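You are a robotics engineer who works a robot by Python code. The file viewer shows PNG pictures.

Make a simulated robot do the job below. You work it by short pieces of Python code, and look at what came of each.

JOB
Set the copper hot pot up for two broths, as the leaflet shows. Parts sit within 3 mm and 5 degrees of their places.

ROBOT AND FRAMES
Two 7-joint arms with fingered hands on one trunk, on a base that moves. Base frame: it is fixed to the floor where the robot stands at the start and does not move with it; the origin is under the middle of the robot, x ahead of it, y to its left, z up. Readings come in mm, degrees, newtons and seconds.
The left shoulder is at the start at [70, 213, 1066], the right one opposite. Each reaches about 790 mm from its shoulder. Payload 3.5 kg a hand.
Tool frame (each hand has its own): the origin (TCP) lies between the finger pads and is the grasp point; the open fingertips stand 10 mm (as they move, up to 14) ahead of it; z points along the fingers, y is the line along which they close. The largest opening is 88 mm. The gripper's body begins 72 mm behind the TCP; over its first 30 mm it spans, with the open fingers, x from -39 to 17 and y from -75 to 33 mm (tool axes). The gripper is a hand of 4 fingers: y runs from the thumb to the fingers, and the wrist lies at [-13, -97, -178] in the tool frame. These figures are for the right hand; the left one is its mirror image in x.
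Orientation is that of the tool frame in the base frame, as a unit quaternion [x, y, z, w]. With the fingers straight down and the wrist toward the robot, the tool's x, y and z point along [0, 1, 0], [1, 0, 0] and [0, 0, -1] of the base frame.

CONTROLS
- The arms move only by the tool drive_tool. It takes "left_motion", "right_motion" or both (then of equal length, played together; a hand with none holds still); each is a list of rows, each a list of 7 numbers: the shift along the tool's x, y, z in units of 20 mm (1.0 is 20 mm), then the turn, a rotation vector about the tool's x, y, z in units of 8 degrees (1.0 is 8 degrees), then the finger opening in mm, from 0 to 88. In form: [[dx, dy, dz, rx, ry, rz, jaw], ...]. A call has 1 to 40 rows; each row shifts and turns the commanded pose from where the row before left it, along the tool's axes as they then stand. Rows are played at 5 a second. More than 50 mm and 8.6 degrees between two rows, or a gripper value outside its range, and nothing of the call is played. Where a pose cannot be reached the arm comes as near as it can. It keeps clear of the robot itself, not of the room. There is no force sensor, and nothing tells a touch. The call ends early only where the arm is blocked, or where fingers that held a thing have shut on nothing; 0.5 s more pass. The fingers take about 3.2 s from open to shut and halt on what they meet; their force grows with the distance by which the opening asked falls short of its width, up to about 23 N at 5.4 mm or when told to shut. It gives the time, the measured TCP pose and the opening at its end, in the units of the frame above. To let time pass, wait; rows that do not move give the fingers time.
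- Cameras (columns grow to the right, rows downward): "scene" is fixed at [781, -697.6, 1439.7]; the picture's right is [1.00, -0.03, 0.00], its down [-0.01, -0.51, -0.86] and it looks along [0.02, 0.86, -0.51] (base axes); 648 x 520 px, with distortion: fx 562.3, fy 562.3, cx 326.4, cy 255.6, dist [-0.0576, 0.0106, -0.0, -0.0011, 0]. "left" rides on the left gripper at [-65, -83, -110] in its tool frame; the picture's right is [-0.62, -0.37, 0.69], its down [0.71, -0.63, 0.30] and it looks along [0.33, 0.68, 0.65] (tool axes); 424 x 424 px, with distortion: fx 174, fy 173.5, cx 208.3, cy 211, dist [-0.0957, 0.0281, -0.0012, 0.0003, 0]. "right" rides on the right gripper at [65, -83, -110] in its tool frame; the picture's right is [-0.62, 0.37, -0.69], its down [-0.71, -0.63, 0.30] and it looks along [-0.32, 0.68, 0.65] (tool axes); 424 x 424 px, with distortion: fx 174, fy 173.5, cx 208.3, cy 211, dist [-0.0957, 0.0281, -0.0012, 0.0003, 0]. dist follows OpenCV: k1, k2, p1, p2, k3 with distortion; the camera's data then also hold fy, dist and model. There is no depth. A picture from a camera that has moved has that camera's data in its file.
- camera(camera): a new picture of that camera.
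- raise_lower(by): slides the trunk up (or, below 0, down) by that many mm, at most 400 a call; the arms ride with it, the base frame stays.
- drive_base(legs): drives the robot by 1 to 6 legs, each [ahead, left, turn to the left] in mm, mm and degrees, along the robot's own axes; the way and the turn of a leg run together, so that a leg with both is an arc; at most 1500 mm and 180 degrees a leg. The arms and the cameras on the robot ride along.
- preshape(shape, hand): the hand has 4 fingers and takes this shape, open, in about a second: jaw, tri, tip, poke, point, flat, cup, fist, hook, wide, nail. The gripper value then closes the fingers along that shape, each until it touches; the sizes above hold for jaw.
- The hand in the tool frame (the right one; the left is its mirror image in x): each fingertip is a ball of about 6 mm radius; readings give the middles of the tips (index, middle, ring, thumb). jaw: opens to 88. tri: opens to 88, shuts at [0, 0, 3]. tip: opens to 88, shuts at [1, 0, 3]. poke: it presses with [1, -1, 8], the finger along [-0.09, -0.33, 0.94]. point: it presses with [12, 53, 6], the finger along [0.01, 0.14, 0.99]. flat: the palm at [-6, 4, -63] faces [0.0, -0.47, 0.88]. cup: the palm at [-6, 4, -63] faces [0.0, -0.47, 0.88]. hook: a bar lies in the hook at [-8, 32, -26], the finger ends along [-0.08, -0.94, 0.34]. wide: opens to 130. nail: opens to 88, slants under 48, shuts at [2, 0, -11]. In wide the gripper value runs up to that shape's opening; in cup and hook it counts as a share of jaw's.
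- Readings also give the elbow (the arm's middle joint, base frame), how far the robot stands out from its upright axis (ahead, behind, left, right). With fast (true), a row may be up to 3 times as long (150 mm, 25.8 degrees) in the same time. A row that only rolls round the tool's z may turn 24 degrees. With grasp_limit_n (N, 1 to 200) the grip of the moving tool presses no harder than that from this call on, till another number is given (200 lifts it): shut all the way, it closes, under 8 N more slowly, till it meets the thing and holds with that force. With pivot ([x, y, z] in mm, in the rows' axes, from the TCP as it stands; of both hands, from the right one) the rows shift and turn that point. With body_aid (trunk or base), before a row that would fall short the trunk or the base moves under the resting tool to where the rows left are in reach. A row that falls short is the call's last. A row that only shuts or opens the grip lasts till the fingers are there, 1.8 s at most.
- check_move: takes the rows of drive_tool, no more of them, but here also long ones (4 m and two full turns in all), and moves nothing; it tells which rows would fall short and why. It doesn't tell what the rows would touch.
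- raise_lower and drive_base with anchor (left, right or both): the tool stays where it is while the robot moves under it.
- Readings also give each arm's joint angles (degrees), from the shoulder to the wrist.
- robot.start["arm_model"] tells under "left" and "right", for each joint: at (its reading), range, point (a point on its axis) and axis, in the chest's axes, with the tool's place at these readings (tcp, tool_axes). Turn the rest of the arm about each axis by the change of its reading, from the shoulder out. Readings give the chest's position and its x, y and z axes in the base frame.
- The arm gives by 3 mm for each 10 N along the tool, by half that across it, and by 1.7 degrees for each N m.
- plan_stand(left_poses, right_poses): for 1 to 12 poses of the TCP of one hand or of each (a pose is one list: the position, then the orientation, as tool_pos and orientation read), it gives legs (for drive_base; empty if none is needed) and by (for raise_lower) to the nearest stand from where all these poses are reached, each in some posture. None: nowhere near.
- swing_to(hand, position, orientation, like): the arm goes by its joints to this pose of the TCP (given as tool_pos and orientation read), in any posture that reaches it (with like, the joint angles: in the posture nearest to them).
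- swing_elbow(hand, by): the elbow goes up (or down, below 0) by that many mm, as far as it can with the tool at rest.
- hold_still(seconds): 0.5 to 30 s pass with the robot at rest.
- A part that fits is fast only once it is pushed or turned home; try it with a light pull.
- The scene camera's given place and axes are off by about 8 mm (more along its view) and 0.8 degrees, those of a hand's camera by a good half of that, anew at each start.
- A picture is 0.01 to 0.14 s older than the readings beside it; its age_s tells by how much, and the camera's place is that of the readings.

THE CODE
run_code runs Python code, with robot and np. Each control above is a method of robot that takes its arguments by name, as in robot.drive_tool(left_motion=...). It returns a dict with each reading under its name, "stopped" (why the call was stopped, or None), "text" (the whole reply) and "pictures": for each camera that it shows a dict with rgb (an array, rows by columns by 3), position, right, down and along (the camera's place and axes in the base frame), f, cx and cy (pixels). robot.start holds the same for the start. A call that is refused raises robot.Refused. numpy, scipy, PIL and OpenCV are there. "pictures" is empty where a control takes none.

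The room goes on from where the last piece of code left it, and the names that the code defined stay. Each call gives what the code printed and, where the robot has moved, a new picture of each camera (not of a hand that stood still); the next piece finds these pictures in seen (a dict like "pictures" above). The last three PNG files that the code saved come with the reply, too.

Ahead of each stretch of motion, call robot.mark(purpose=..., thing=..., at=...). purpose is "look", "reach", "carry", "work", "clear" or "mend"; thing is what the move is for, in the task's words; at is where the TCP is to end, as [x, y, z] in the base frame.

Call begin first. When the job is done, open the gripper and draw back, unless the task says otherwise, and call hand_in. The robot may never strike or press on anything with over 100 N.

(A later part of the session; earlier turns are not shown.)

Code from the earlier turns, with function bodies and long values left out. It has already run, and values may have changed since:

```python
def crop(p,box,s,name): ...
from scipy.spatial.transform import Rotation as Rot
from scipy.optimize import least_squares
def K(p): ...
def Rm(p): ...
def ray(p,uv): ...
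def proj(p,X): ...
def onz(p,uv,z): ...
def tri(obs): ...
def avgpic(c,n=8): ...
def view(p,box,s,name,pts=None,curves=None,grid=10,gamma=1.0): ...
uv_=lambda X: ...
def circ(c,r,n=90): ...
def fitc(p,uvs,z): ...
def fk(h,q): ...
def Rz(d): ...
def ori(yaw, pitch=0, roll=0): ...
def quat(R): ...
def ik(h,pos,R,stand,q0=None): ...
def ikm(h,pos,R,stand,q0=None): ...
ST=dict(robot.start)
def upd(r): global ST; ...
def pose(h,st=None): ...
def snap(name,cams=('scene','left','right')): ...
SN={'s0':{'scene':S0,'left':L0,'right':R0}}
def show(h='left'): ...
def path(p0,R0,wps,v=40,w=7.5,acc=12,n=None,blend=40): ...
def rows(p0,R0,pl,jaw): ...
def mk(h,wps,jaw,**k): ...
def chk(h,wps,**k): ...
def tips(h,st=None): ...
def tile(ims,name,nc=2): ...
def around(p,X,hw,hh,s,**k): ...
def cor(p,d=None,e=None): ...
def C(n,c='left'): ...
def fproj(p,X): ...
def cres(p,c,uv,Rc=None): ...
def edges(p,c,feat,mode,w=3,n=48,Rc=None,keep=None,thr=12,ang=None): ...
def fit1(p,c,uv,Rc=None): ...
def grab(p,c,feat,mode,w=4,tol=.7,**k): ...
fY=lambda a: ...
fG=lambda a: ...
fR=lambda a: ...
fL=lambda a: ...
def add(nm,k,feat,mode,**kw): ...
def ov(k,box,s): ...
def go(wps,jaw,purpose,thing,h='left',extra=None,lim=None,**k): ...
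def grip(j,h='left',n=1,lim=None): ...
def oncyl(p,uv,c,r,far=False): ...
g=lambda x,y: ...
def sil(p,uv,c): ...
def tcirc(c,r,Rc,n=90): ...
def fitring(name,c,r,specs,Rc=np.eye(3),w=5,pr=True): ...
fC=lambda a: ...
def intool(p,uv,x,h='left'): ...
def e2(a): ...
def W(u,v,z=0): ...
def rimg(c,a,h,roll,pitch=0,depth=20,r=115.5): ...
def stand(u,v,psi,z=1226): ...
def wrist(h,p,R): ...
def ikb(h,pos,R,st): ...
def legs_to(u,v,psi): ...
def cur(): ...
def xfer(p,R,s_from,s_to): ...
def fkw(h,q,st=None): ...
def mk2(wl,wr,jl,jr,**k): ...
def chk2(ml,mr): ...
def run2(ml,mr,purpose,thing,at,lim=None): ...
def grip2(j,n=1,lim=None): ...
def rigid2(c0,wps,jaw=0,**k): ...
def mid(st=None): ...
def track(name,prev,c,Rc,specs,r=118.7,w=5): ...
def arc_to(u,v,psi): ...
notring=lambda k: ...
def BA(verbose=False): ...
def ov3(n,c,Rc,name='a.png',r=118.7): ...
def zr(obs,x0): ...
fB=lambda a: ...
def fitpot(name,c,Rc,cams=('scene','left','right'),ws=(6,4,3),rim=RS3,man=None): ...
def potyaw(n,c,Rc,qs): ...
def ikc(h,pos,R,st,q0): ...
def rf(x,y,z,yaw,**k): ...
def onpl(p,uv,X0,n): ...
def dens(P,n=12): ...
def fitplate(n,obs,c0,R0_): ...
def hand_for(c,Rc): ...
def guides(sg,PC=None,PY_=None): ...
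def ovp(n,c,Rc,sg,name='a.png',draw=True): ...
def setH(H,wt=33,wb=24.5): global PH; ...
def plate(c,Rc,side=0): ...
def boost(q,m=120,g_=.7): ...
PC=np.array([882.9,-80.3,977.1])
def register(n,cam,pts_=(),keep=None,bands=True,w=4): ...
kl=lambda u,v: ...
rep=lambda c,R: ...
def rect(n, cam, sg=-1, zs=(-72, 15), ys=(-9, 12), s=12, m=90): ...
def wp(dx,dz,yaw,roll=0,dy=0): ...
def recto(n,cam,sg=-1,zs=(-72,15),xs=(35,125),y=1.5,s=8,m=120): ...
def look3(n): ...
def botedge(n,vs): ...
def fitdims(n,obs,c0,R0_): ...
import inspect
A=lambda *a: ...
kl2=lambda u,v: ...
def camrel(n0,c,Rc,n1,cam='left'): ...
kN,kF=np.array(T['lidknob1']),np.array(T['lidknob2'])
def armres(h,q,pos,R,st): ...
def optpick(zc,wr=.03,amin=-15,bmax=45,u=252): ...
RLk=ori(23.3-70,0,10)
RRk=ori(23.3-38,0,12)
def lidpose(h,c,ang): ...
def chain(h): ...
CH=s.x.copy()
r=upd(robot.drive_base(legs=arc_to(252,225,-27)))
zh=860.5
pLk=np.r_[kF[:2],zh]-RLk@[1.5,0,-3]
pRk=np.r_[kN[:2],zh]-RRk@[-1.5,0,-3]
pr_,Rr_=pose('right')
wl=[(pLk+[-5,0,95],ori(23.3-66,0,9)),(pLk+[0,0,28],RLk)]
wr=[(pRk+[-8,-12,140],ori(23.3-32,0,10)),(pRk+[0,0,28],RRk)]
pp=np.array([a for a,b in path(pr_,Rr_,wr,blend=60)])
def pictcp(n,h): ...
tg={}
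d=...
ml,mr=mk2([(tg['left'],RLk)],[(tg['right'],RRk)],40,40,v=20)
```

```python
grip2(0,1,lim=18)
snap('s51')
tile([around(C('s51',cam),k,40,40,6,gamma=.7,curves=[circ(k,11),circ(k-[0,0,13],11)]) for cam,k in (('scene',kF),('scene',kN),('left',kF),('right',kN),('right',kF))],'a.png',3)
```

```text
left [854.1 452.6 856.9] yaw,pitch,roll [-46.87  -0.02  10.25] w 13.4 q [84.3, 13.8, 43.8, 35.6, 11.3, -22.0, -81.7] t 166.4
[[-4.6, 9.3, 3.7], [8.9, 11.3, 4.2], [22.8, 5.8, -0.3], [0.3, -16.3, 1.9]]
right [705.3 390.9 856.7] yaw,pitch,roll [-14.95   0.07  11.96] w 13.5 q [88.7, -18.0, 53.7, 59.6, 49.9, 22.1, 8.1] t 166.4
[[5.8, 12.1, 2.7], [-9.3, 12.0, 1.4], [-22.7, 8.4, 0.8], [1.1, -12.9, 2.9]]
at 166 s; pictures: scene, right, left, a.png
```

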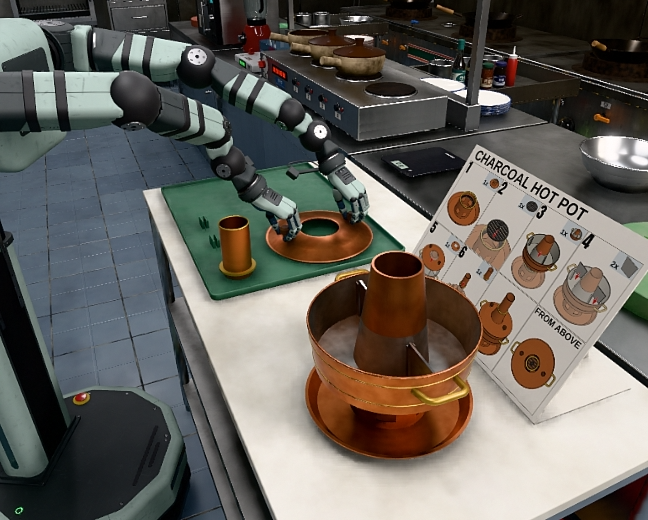

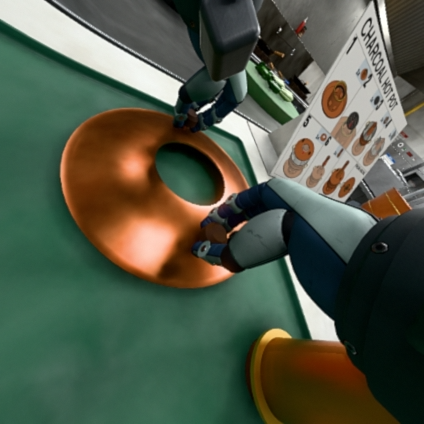

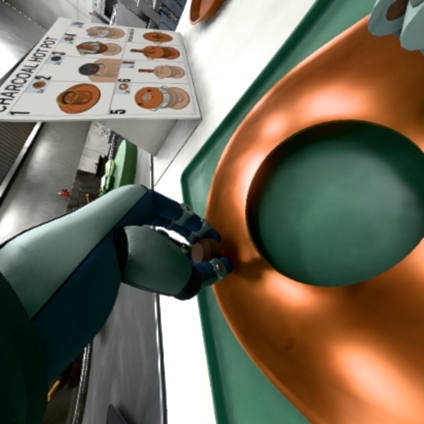

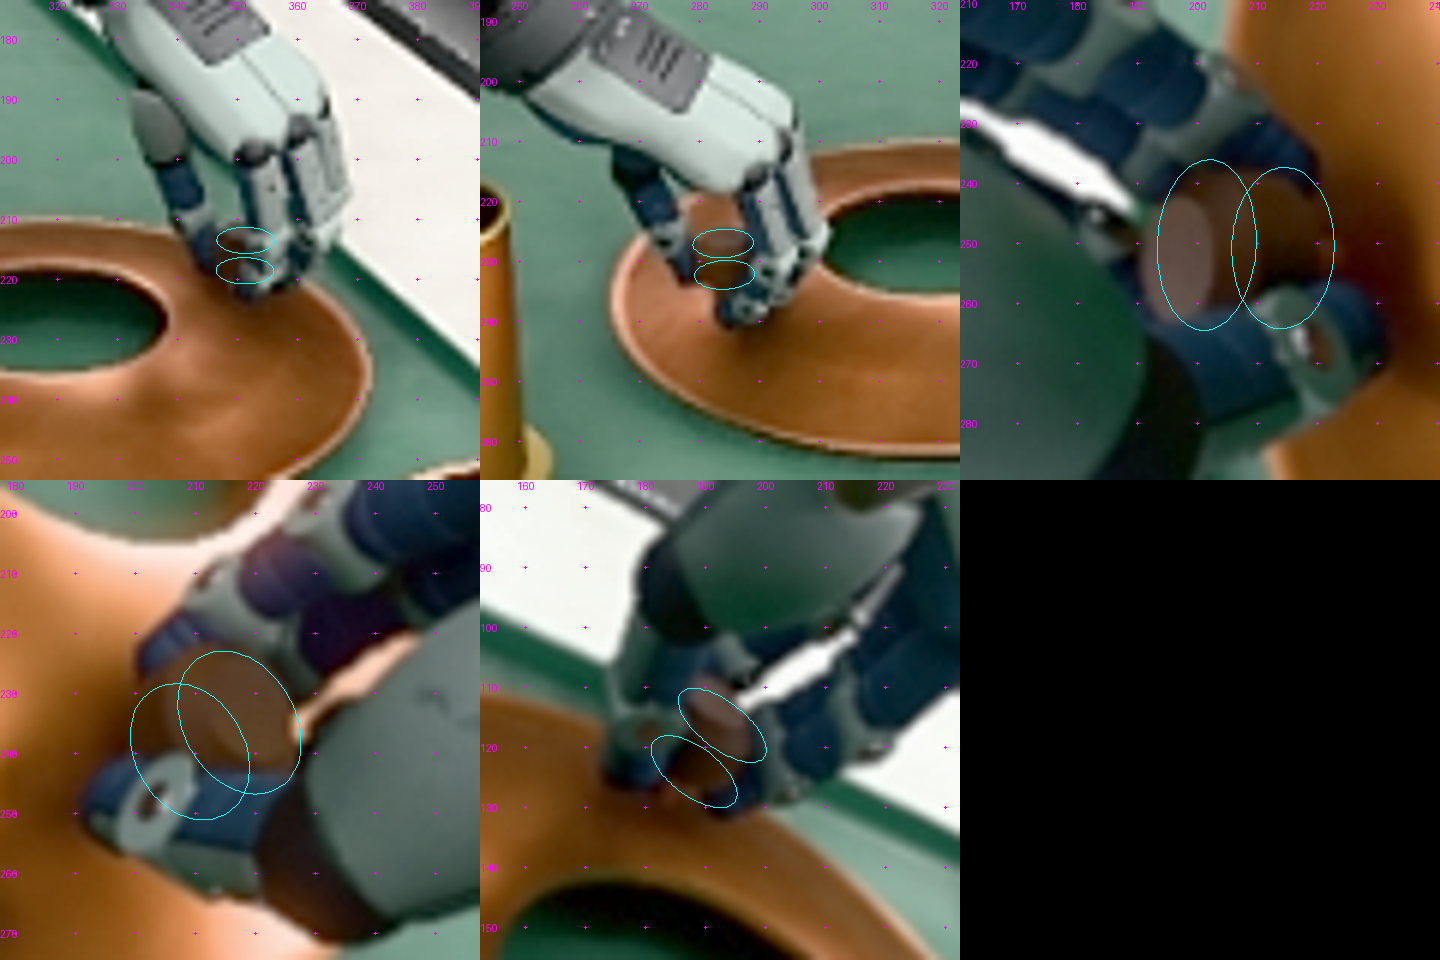

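```python
c0=(pose('left')[0]+pose('right')[0])/2
ml,mr=rigid2(c0,[(c0+[0,0,45],np.eye(3))],v=20,acc=6)
run2(ml,mr,'carry','lid',lidpose('left',np.r_[PC[:2],1005],87.8)[0])
snap('s52')
for h in ('left','right'): print(ST[h+'_fingertips'])
```

```text
left [853.7 453.5 903. ] yaw,pitch,roll [-46.52   0.16  10.31] w 11.5 q [93.0, 17.5, 43.3, 46.3, 14.4, -19.9, -80.3] t 167.9
right [705.8 391.5 902.2] yaw,pitch,roll [-14.94  -0.02  12.03] w 14.2 q [95.4, -16.1, 57.7, 65.9, 54.6, 20.4, 10.8] t 167.9
[[-6.7, 9.1, 3.1], [8.9, 11.3, 4.2], [22.8, 5.8, -0.3], [-1.5, -16.1, 2.0]]
[[5.8, 12.1, 2.7], [-9.3, 12.0, 1.4], [-22.7, 8.4, 0.8], [1.1, -12.9, 2.9]]
at 168 s; pictures: scene, right, left
```

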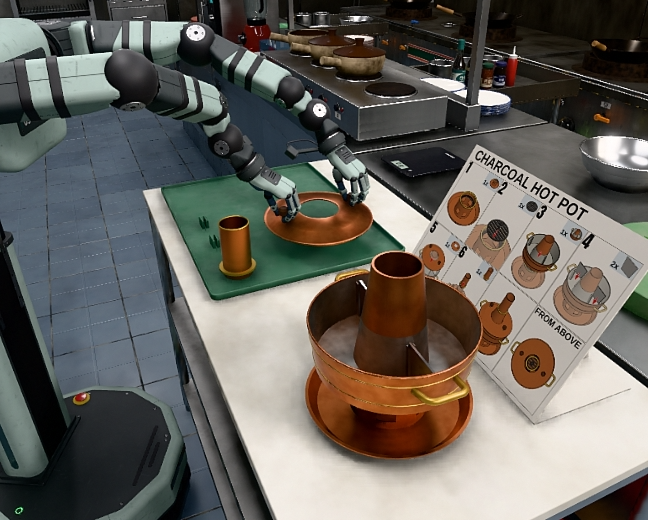

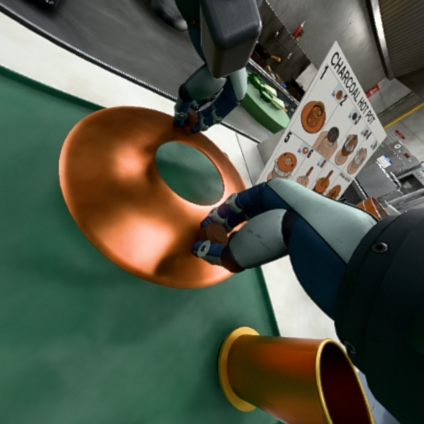

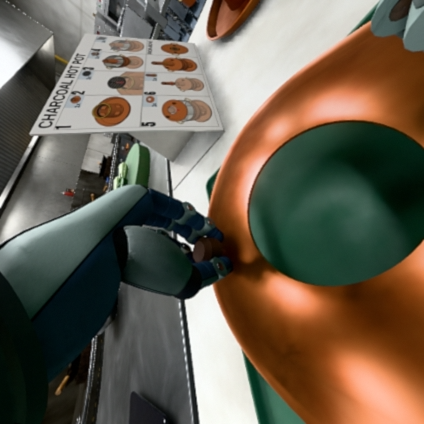

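```python
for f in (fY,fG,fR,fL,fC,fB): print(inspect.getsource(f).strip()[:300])
fO=lambda a:255*(a[...,0]-a[...,1])/(a[...,0]+a[...,1]+20)
def fitlid(n,c,Rc,cams=('scene','left','right'),dims=None,free=False,w=4,draw=True):
    x=np.r_[c,Rot.align_vectors([Rc[:,2]],[[0,0,1]])[0].as_rotvec(degrees=True)[:2],LD if dims is None else dims]; x00=x.copy()
    RR=lambda x:Rot.from_rotvec([x[3],x[4],0],degrees=True).as_matrix()
    cc=lambda x,k:np.r_[x[:3],x[5]] if k==0 else np.r_[x[:3]+RR(x)[:,2]*x[7],x[6]]
    ft=lambda a:a[...,0]-a[...,1]
    for ww in (w,w,3):
        ob=[(C(n,cam),k,edges(C(n,cam),cc(x,k),ft,('down','up')[k],ww*(.6 if cam=='scene' else 1),Rc=RR(x),thr=12,n=72)) for cam in cams for k in (0,1)]
        ob=[o for o in ob if len(o[2])]
        s=least_squares(lambda x:np.concatenate([cres(p,cc(x,k),uv,RR(x)) for p,k,uv in ob]+[(x-x00)*np.r_[[.01]*5,[.01 if free else 30]*3]]),x,loss='soft_l1',f_scale=.4); x=s.x
    print('lid',x.round(2),[len(o[2]) for o in ob],np.median(np.abs(s.fun[:-8])).round(2))
    if draw:
        cv=[cc(x,k)[:3]+(circ([0,0,0],cc(x,k)[3]))@RR(x).T for k in (0,1)]
        tile([around(C(n,'scene'),x[:3],110,110,3.2,curves=cv,grid=20)]+[view(C(n,cam),(0,0,424,424),1.66,None,curves=cv,grid=0) for cam in cams if cam!='scene'],'a.png',2)
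    return x[:3],RR(x),x[5:]
LD=np.array([121.5,44,19.])
c50,R50,LD=fitlid('s50',[780.7,421.5,830],np.eye(3),free=True,draw=False)
fitlid('s49',c50,np.eye(3),free=True,draw=False)
fitlid('s48',c50,np.eye(3),free=True,draw=False)
c52,R52,_=fitlid('s52',c50+[0,0,45],np.eye(3))
```

```text
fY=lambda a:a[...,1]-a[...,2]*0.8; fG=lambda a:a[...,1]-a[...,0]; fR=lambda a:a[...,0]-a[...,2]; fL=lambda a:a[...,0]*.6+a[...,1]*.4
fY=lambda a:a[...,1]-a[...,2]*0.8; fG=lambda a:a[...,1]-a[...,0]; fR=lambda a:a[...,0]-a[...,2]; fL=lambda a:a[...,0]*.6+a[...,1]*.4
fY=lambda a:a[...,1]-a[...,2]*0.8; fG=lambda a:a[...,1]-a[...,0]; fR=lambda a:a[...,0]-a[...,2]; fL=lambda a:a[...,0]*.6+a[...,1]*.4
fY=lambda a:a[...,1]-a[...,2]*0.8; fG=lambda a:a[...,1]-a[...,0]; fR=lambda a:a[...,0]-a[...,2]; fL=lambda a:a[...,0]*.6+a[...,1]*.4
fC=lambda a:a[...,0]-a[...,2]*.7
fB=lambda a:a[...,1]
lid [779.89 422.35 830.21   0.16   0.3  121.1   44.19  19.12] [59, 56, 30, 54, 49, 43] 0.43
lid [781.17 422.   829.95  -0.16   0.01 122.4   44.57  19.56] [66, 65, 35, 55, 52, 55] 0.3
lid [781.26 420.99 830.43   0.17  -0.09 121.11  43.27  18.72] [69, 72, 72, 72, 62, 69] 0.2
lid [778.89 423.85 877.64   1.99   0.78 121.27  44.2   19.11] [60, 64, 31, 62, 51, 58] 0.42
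at 168 s; pictures: a.png
```

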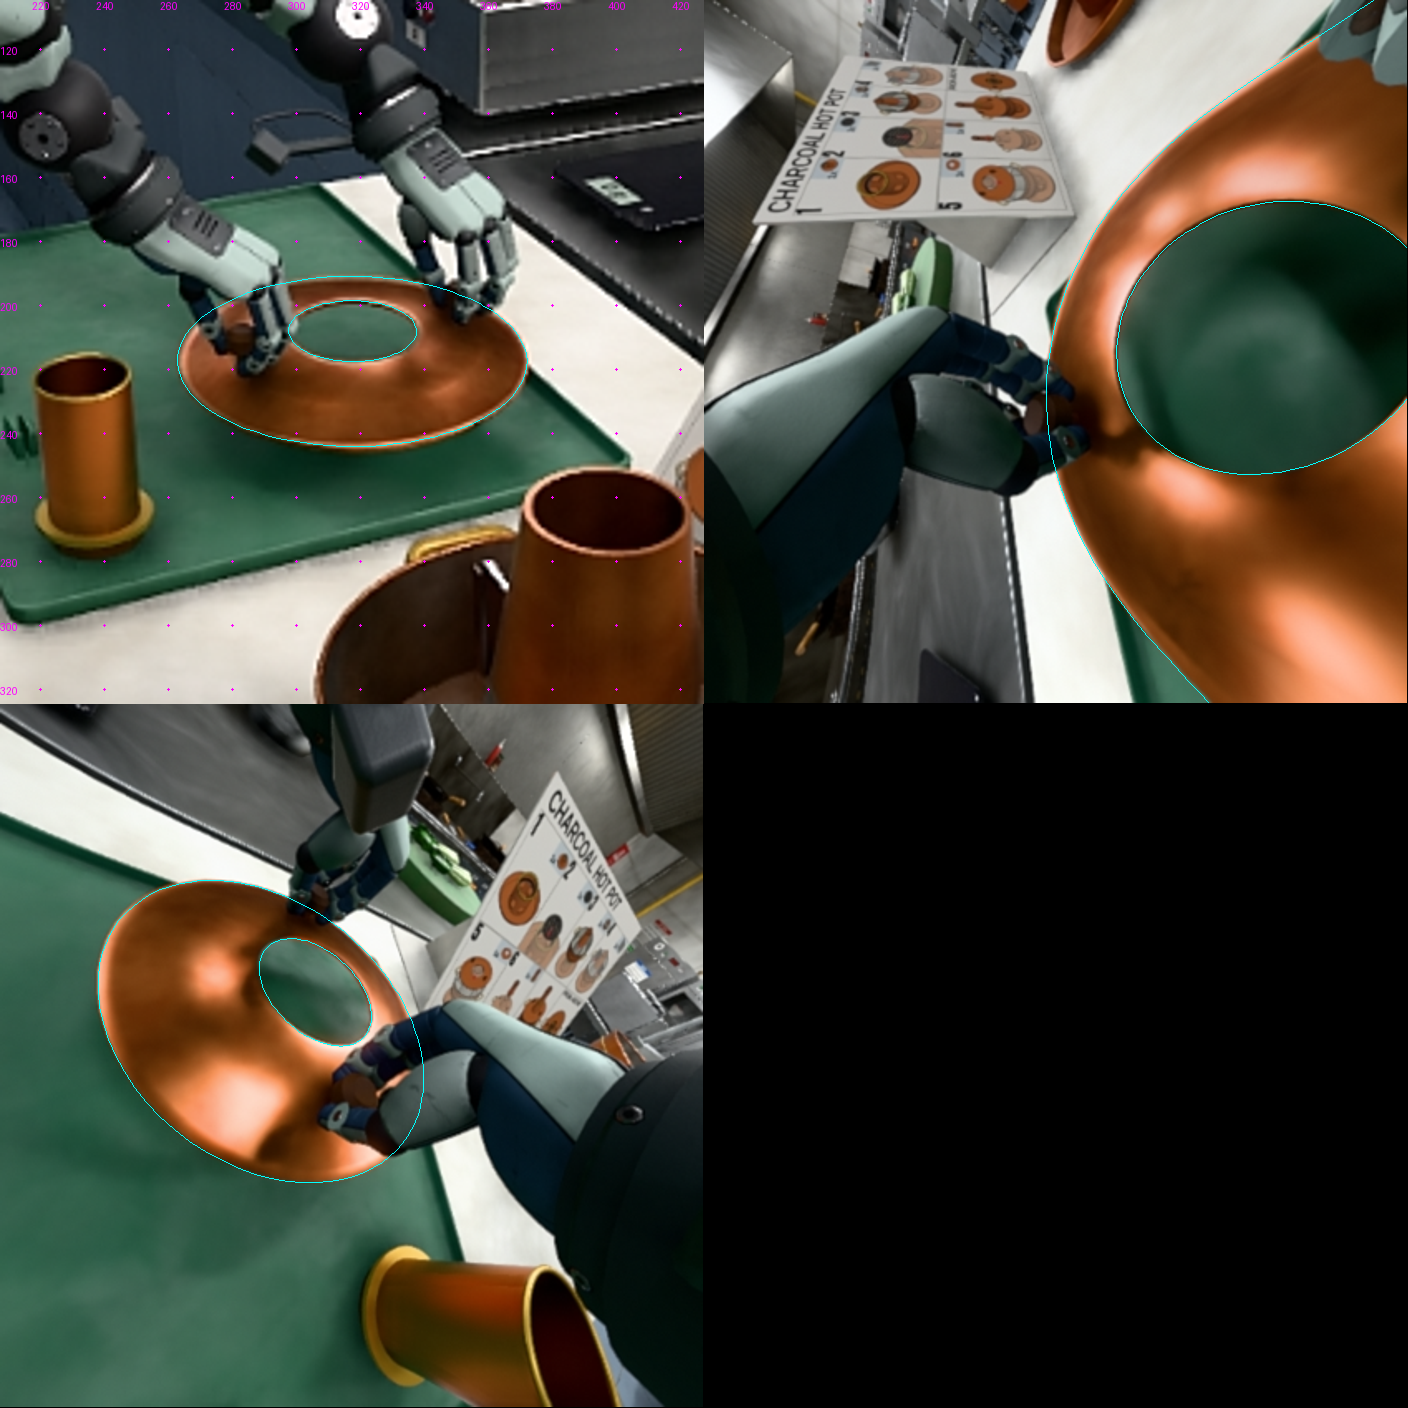

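```python
sQ=stand(248,-425,-2,cur()[3]); s0=cur()
cq,Mq=xfer(np.r_[PC[:2],1100],Rz(87.9)@R52.T,sQ,s0)
Mh=Rot.from_rotvec(Rot.from_matrix(Mq).as_rotvec()*.3).as_matrix()
w1=c52+(cq-c52)*[.15,.15,.5]
ml,mr=rigid2(c52,[(w1,Mh),(cq,Mq)],v=24,w=5,acc=6)
print(len(ml),uv_(cq),Rot.from_matrix(Mq).as_rotvec(degrees=True))
AT=lidpose('left',np.r_[PC[:2],1005],87.9)[0]
run2(ml,mr,'carry','lid',AT)
snap('s53')
for h in ('left','right'): print(ST[h+'_fingertips'])
c53,R53,_=fitlid('s53',cq,np.eye(3),w=6); print(cq,cur())
```

```text
18 [ 734.8    8.6 1100. ] [-1.35610201 -1.79629882 63.29234249]
left [ 676.5  376.6 1126.5] yaw,pitch,roll [16.75  1.9   9.57] w 12.0 q [137.2, 2.9, 53.7, 97.3, 73.3, -7.9, 10.8] t 172.0
right [ 666.   217.  1124.4] yaw,pitch,roll [48.75  0.94 10.53] w 13.9 q [127.4, 31.9, 56.6, 95.0, 30.8, -27.3, -58.7] t 172.0
[[-4.8, 9.0, 3.7], [10.7, 11.5, 2.9], [22.8, 5.8, -0.3], [-0.4, -16.1, 2.1]]
[[6.1, 11.6, 3.2], [-9.3, 12.0, 1.4], [-22.7, 8.4, 0.8], [0.3, -12.9, 2.6]]
lid [ 672.05  298.67 1101.36    0.35   -0.21  121.1    44.2    19.12] [56, 28, 30, 62, 49, 72] 0.37
[ 671.44316272  298.57109665 1100.        ] (140.4, 308.6, -3.3, 1229.4)
at 172 s; pictures: scene, right, left, a.png
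```

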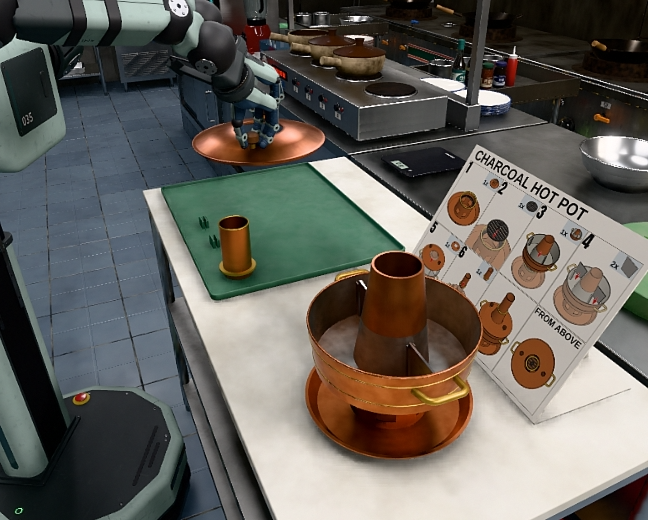

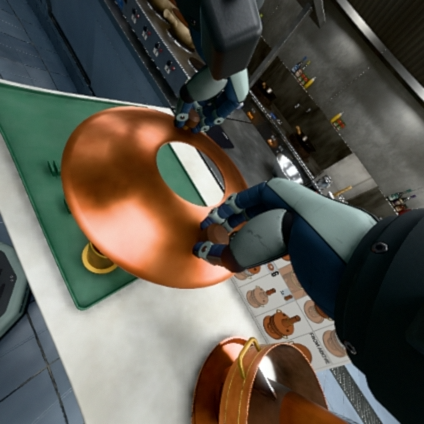

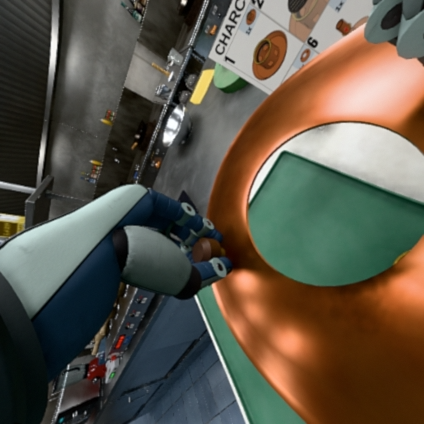

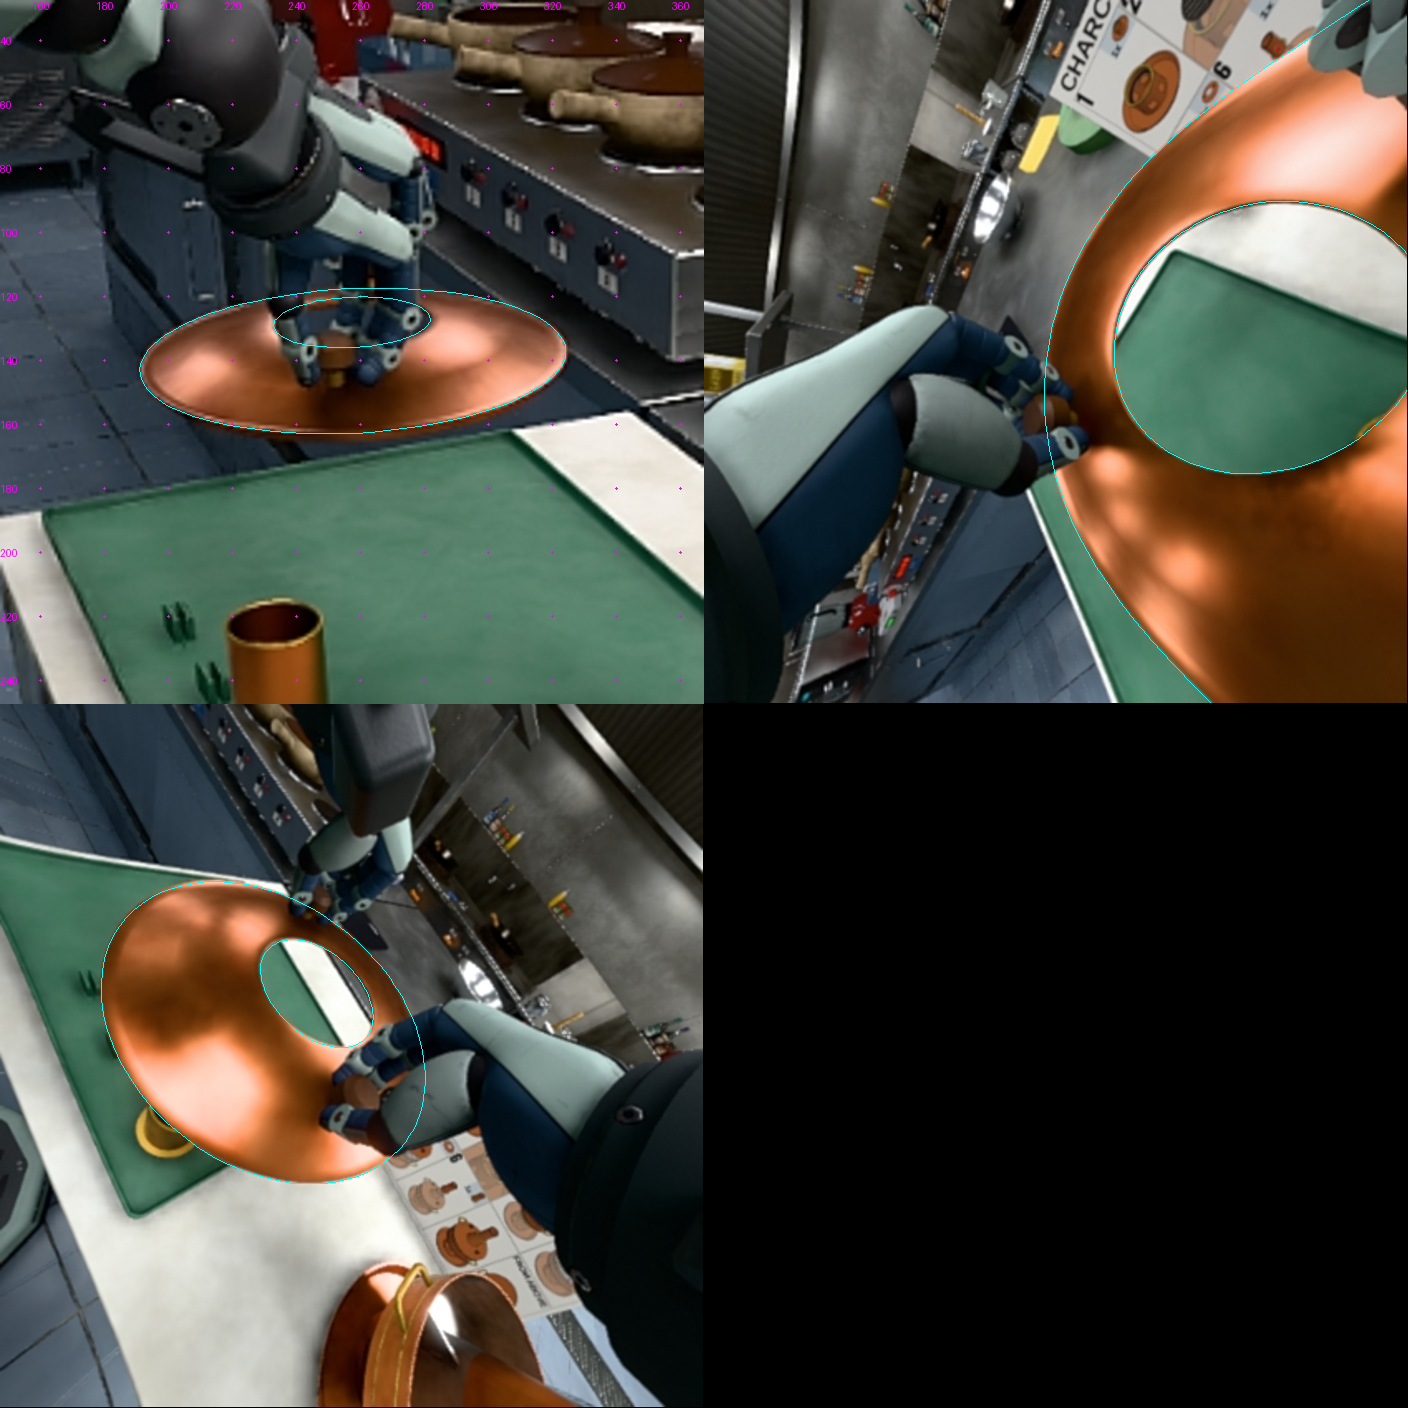

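```python
e=xfer(ST['right_elbow'],np.eye(3),cur(),sQ)[0]; print(uv_(e),np.linalg.norm(e-[781,-697.6,1439.7]),ST['stands out'])
if np.linalg.norm(e-[781,-697.6,1439.7])>170:
    robot.mark(purpose='carry',thing='lid',at=[float(round(a,1)) for a in AT])
    s0=cur(); r=upd(robot.drive_base(legs=arc_to(248,-425,-2))); print(r['stopped'],cur(),uv_([*cur()[:2],0]),cur()[2]-23.3)
    show('left'); show('right'); snap('s54')
    c54,R54,_=fitlid('s54',xfer(c53,R53,s0,cur())[0],np.eye(3),w=5); print(c54-PC)
```

```text
[ 525.6 -779.1 1376.6] 200.39719410352325 [585.0, 265.0, 280.0, 426.0]
None (401.7, -293.9, 22.3, 1228.0) [ 252.7 -428.8    0. ] -1.0
left [ 858.1   -0.9 1126.3] yaw,pitch,roll [42.28  1.69  9.52] w 12.2 q [137.1, 2.9, 53.8, 97.0, 73.3, -8.1, 10.6] t 176.3
right [ 915.3 -148.6 1125.5] yaw,pitch,roll [74.45  0.99 10.56] w 12.6 q [127.3, 32.0, 56.6, 95.0, 30.7, -27.3, -58.8] t 176.3
lid [ 886.81  -74.62 1101.41    0.47   -0.84  121.1    44.2    19.12] [8, 28, 36, 40, 57] 0.66
[  3.9145425    5.67575689 124.31000735]
at 176 s; pictures: scene, right, left, a.png
```

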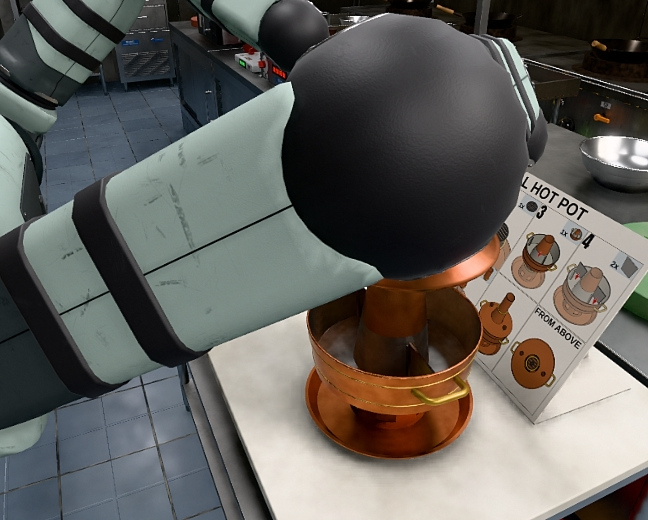

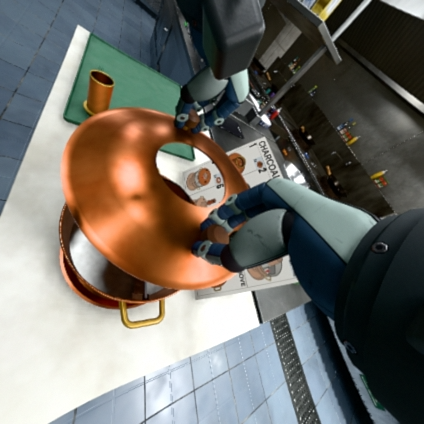

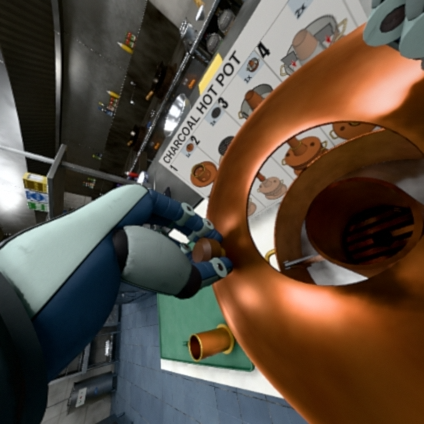

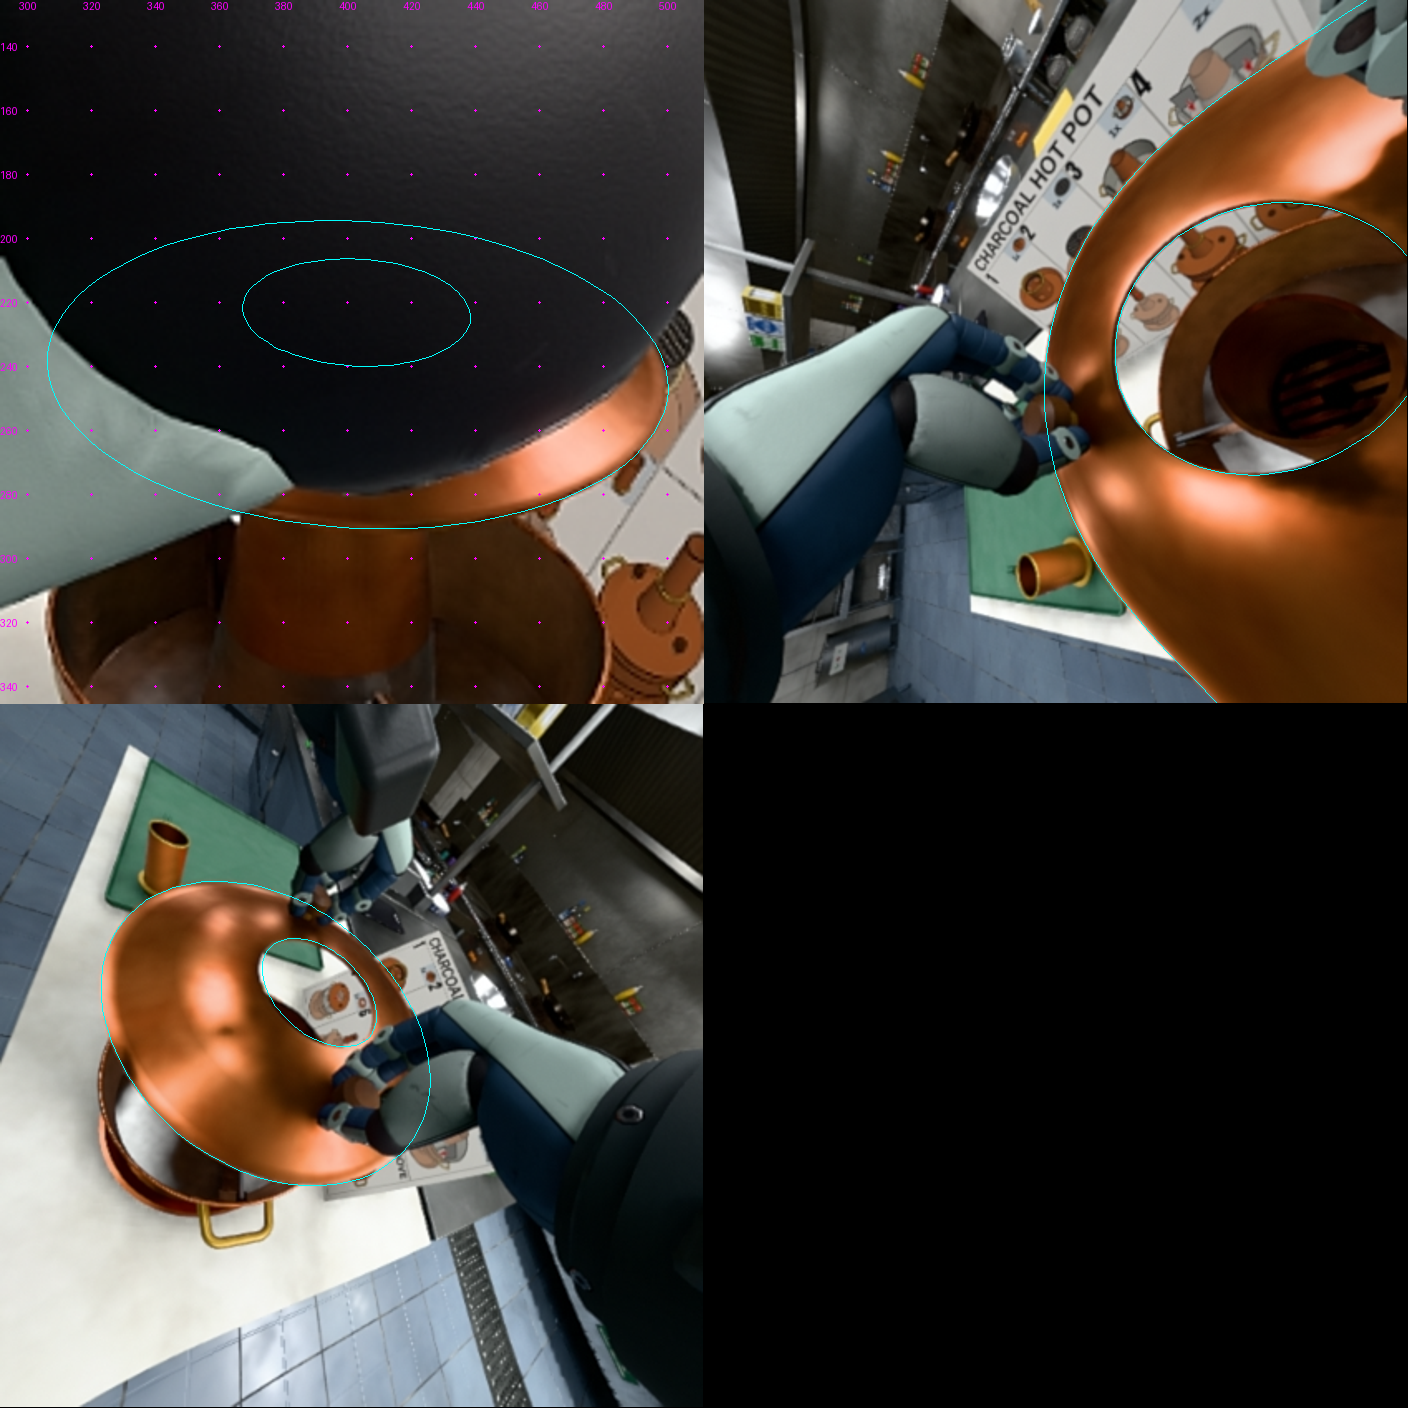

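```python
cv=[circ(PC,118.6),circ(CH[:3],CH[3]),circ(CH[:3],CH[4])]
tile([view(C('s54','left'),(240,120,424,300),4,None,curves=cv,gamma=.6,grid=20),view(C('s54','right'),(40,160,224,340),4,None,curves=cv,gamma=.7,grid=20)],'b.png')
M=Rz(-1.0)@Rot.from_rotvec([-.4,.45,0],degrees=True).as_matrix()
ml,mr=rigid2(c54,[(np.r_[PC[:2],1070],M),(np.r_[PC[:2],998],M)],v=20,w=4,acc=6)
run2(ml,mr,'carry','lid',AT)
snap('s55')
c55,R55,_=fitlid('s55',np.r_[PC[:2],998],np.eye(3),w=4); print(c55-PC)
```

```text
left [ 852.7   -6.  1022.8] yaw,pitch,roll [41.47  1.    9.51] w 12.1 q [127.3, -1.5, 46.3, 101.2, 65.2, 1.9, 20.9] t 178.5
right [ 911.  -155.5 1021.3] yaw,pitch,roll [73.44  0.4  10.84] w 12.7 q [116.9, 32.7, 51.7, 98.8, 23.4, -15.6, -62.3] t 178.5
lid [882.54 -81.14 997.04   0.26   0.03 121.1   44.2   19.12] [19, 7, 35, 10] 0.32
[-0.36425087 -0.84280795 19.93680094]
at 179 s; pictures: scene, right, left, b.png, a.png
```

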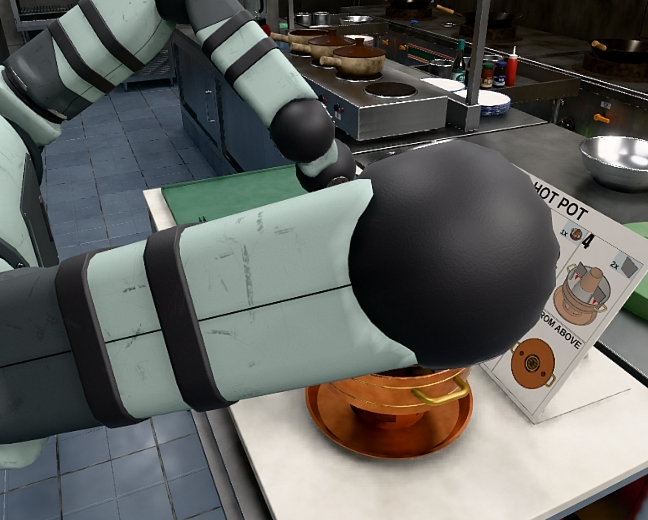

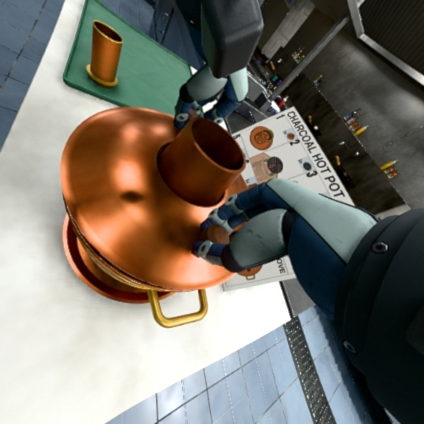

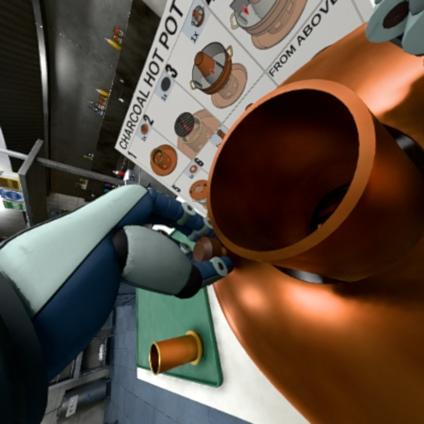

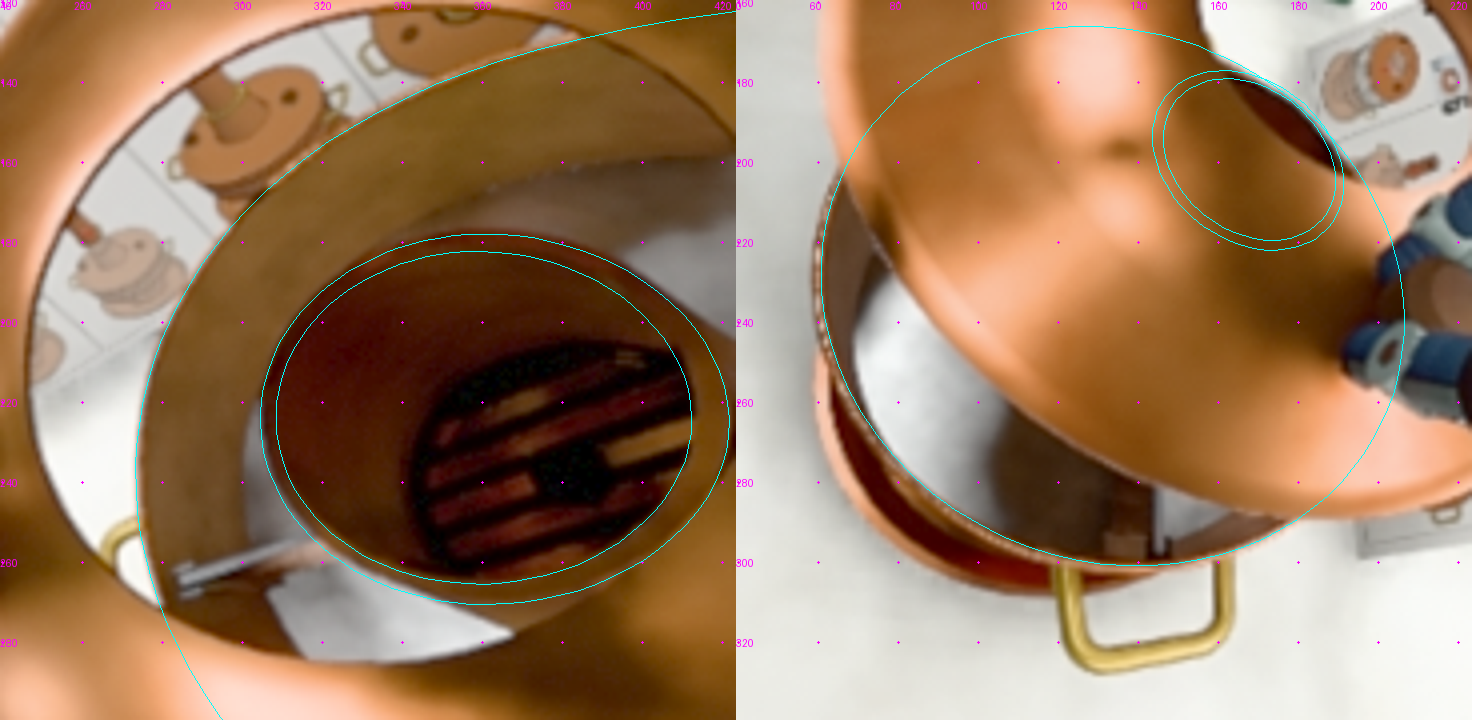

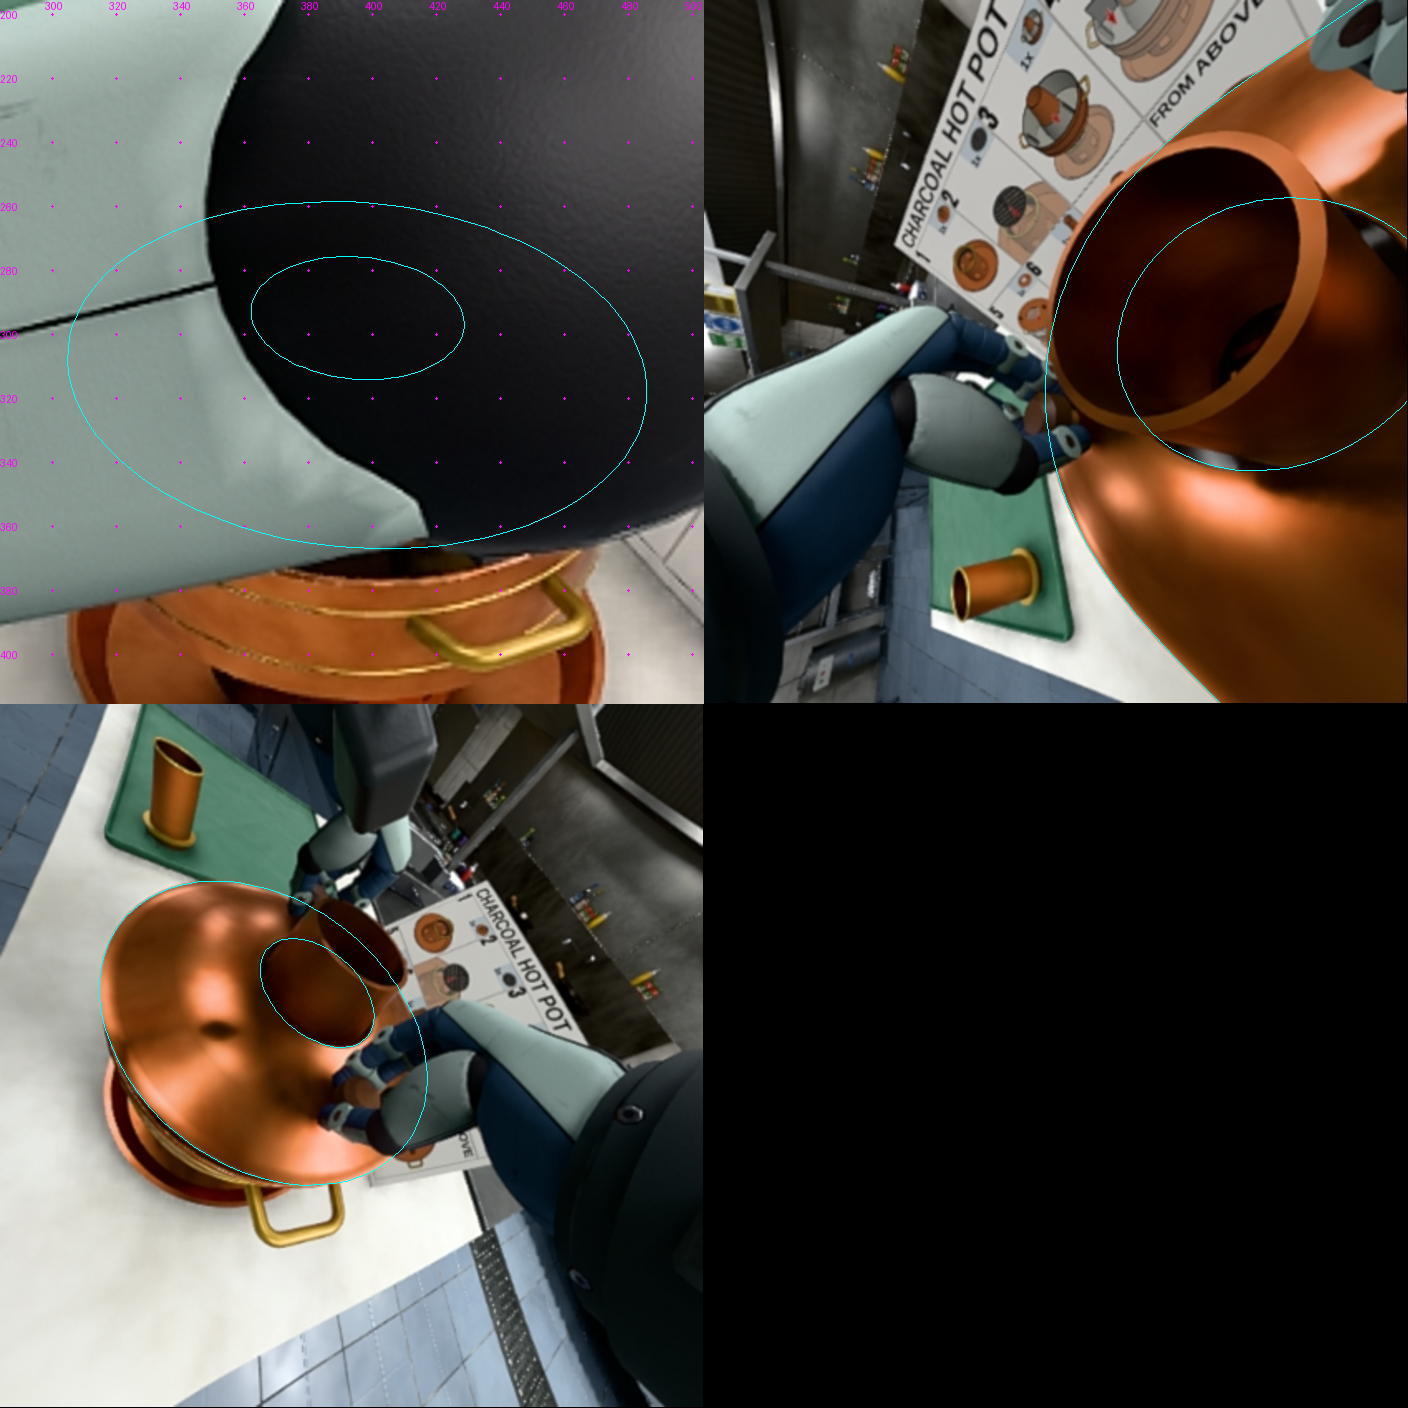

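```python
def fitchim(n,cam,keep=None):
    x=CH[:3].copy(); p_=C(n,cam)
    for w in (5,3):
        if cam=='right': w=w*.5
        ob=[(0,edges(p_,np.r_[x,CH[3]],fL,'up',w,thr=8,keep=keep,n=72))]
        s=least_squares(lambda y:np.concatenate([cres(p_,np.r_[y,CH[3+k]],uv) for k,uv in ob]+[(y-CH[:3])*[.02,.02,1]]),x,loss='cauchy',f_scale=.4); x=s.x
    print(cam,'chim',x.round(2),[len(o[1]) for o in ob],np.median(np.abs(s.fun)).round(2)); return x
ims=[]
for cam in ('left','right'):
    x=fitchim('s55',cam)
    c_,R_,_=fitlid('s53',c53,R53,cams=(cam,),draw=False)
    c_,R_=camrel('s53',c_,R_,'s55',cam); print('  moved',c_.round(1),R_[:2,2].round(3),'rel',(c_-x).round(1))
    c_,R_=camrel('s53',c53,R53,'s55',cam); print('  moved joint',c_.round(1),R_[:2,2].round(3),'rel',(c_-x).round(1))
    cv=[circ(x,CH[3]),circ(x,CH[4]),c_+circ([0,0,19.1],44.2)@R_.T,c_+circ([0,0,0],121.1)@R_.T,circ(np.r_[x[:2],c_[2]+19.1],33.9+.105*(x[2]-c_[2]-19.1))]
    ims.append(view(C('s55',cam),(194,70,424,300) if cam=='left' else (50,100,280,330),3.2,None,curves=cv,gamma=.6,grid=20))
tile(ims,'a.png')
print(fitchim('s54','left'))
```

```text
left chim [ 882.31  -80.6  1062.84] [72] 0.09
lid [ 671.98  298.57 1101.26    0.31   -0.41  121.1    44.19   19.12] [30, 62] 0.3
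  moved [881.5 -80.  997.9] [0.003 0.005] rel [ -0.8   0.6 -65. ]
  moved joint [881.5 -79.9 997.9] [0.006 0.005] rel [ -0.8   0.7 -64.9]
right chim [ 882.58  -82.49 1062.96] [66] 0.12
lid [ 671.84  298.94 1101.8     0.25   -0.14  121.1    44.19   19.11] [49, 72] 0.31
  moved [882.5 -80.1 996.1] [0.009 0.   ] rel [ -0.1   2.4 -66.9]
  moved joint [882.8 -80.3 995.7] [ 0.008 -0.002] rel [  0.2   2.2 -67.3]
left chim [ 882.21  -81.15 1072.15] [54] 0.34
[ 882.20720352  -81.15032498 1072.14654848]
at 179 s; pictures: a.png
```

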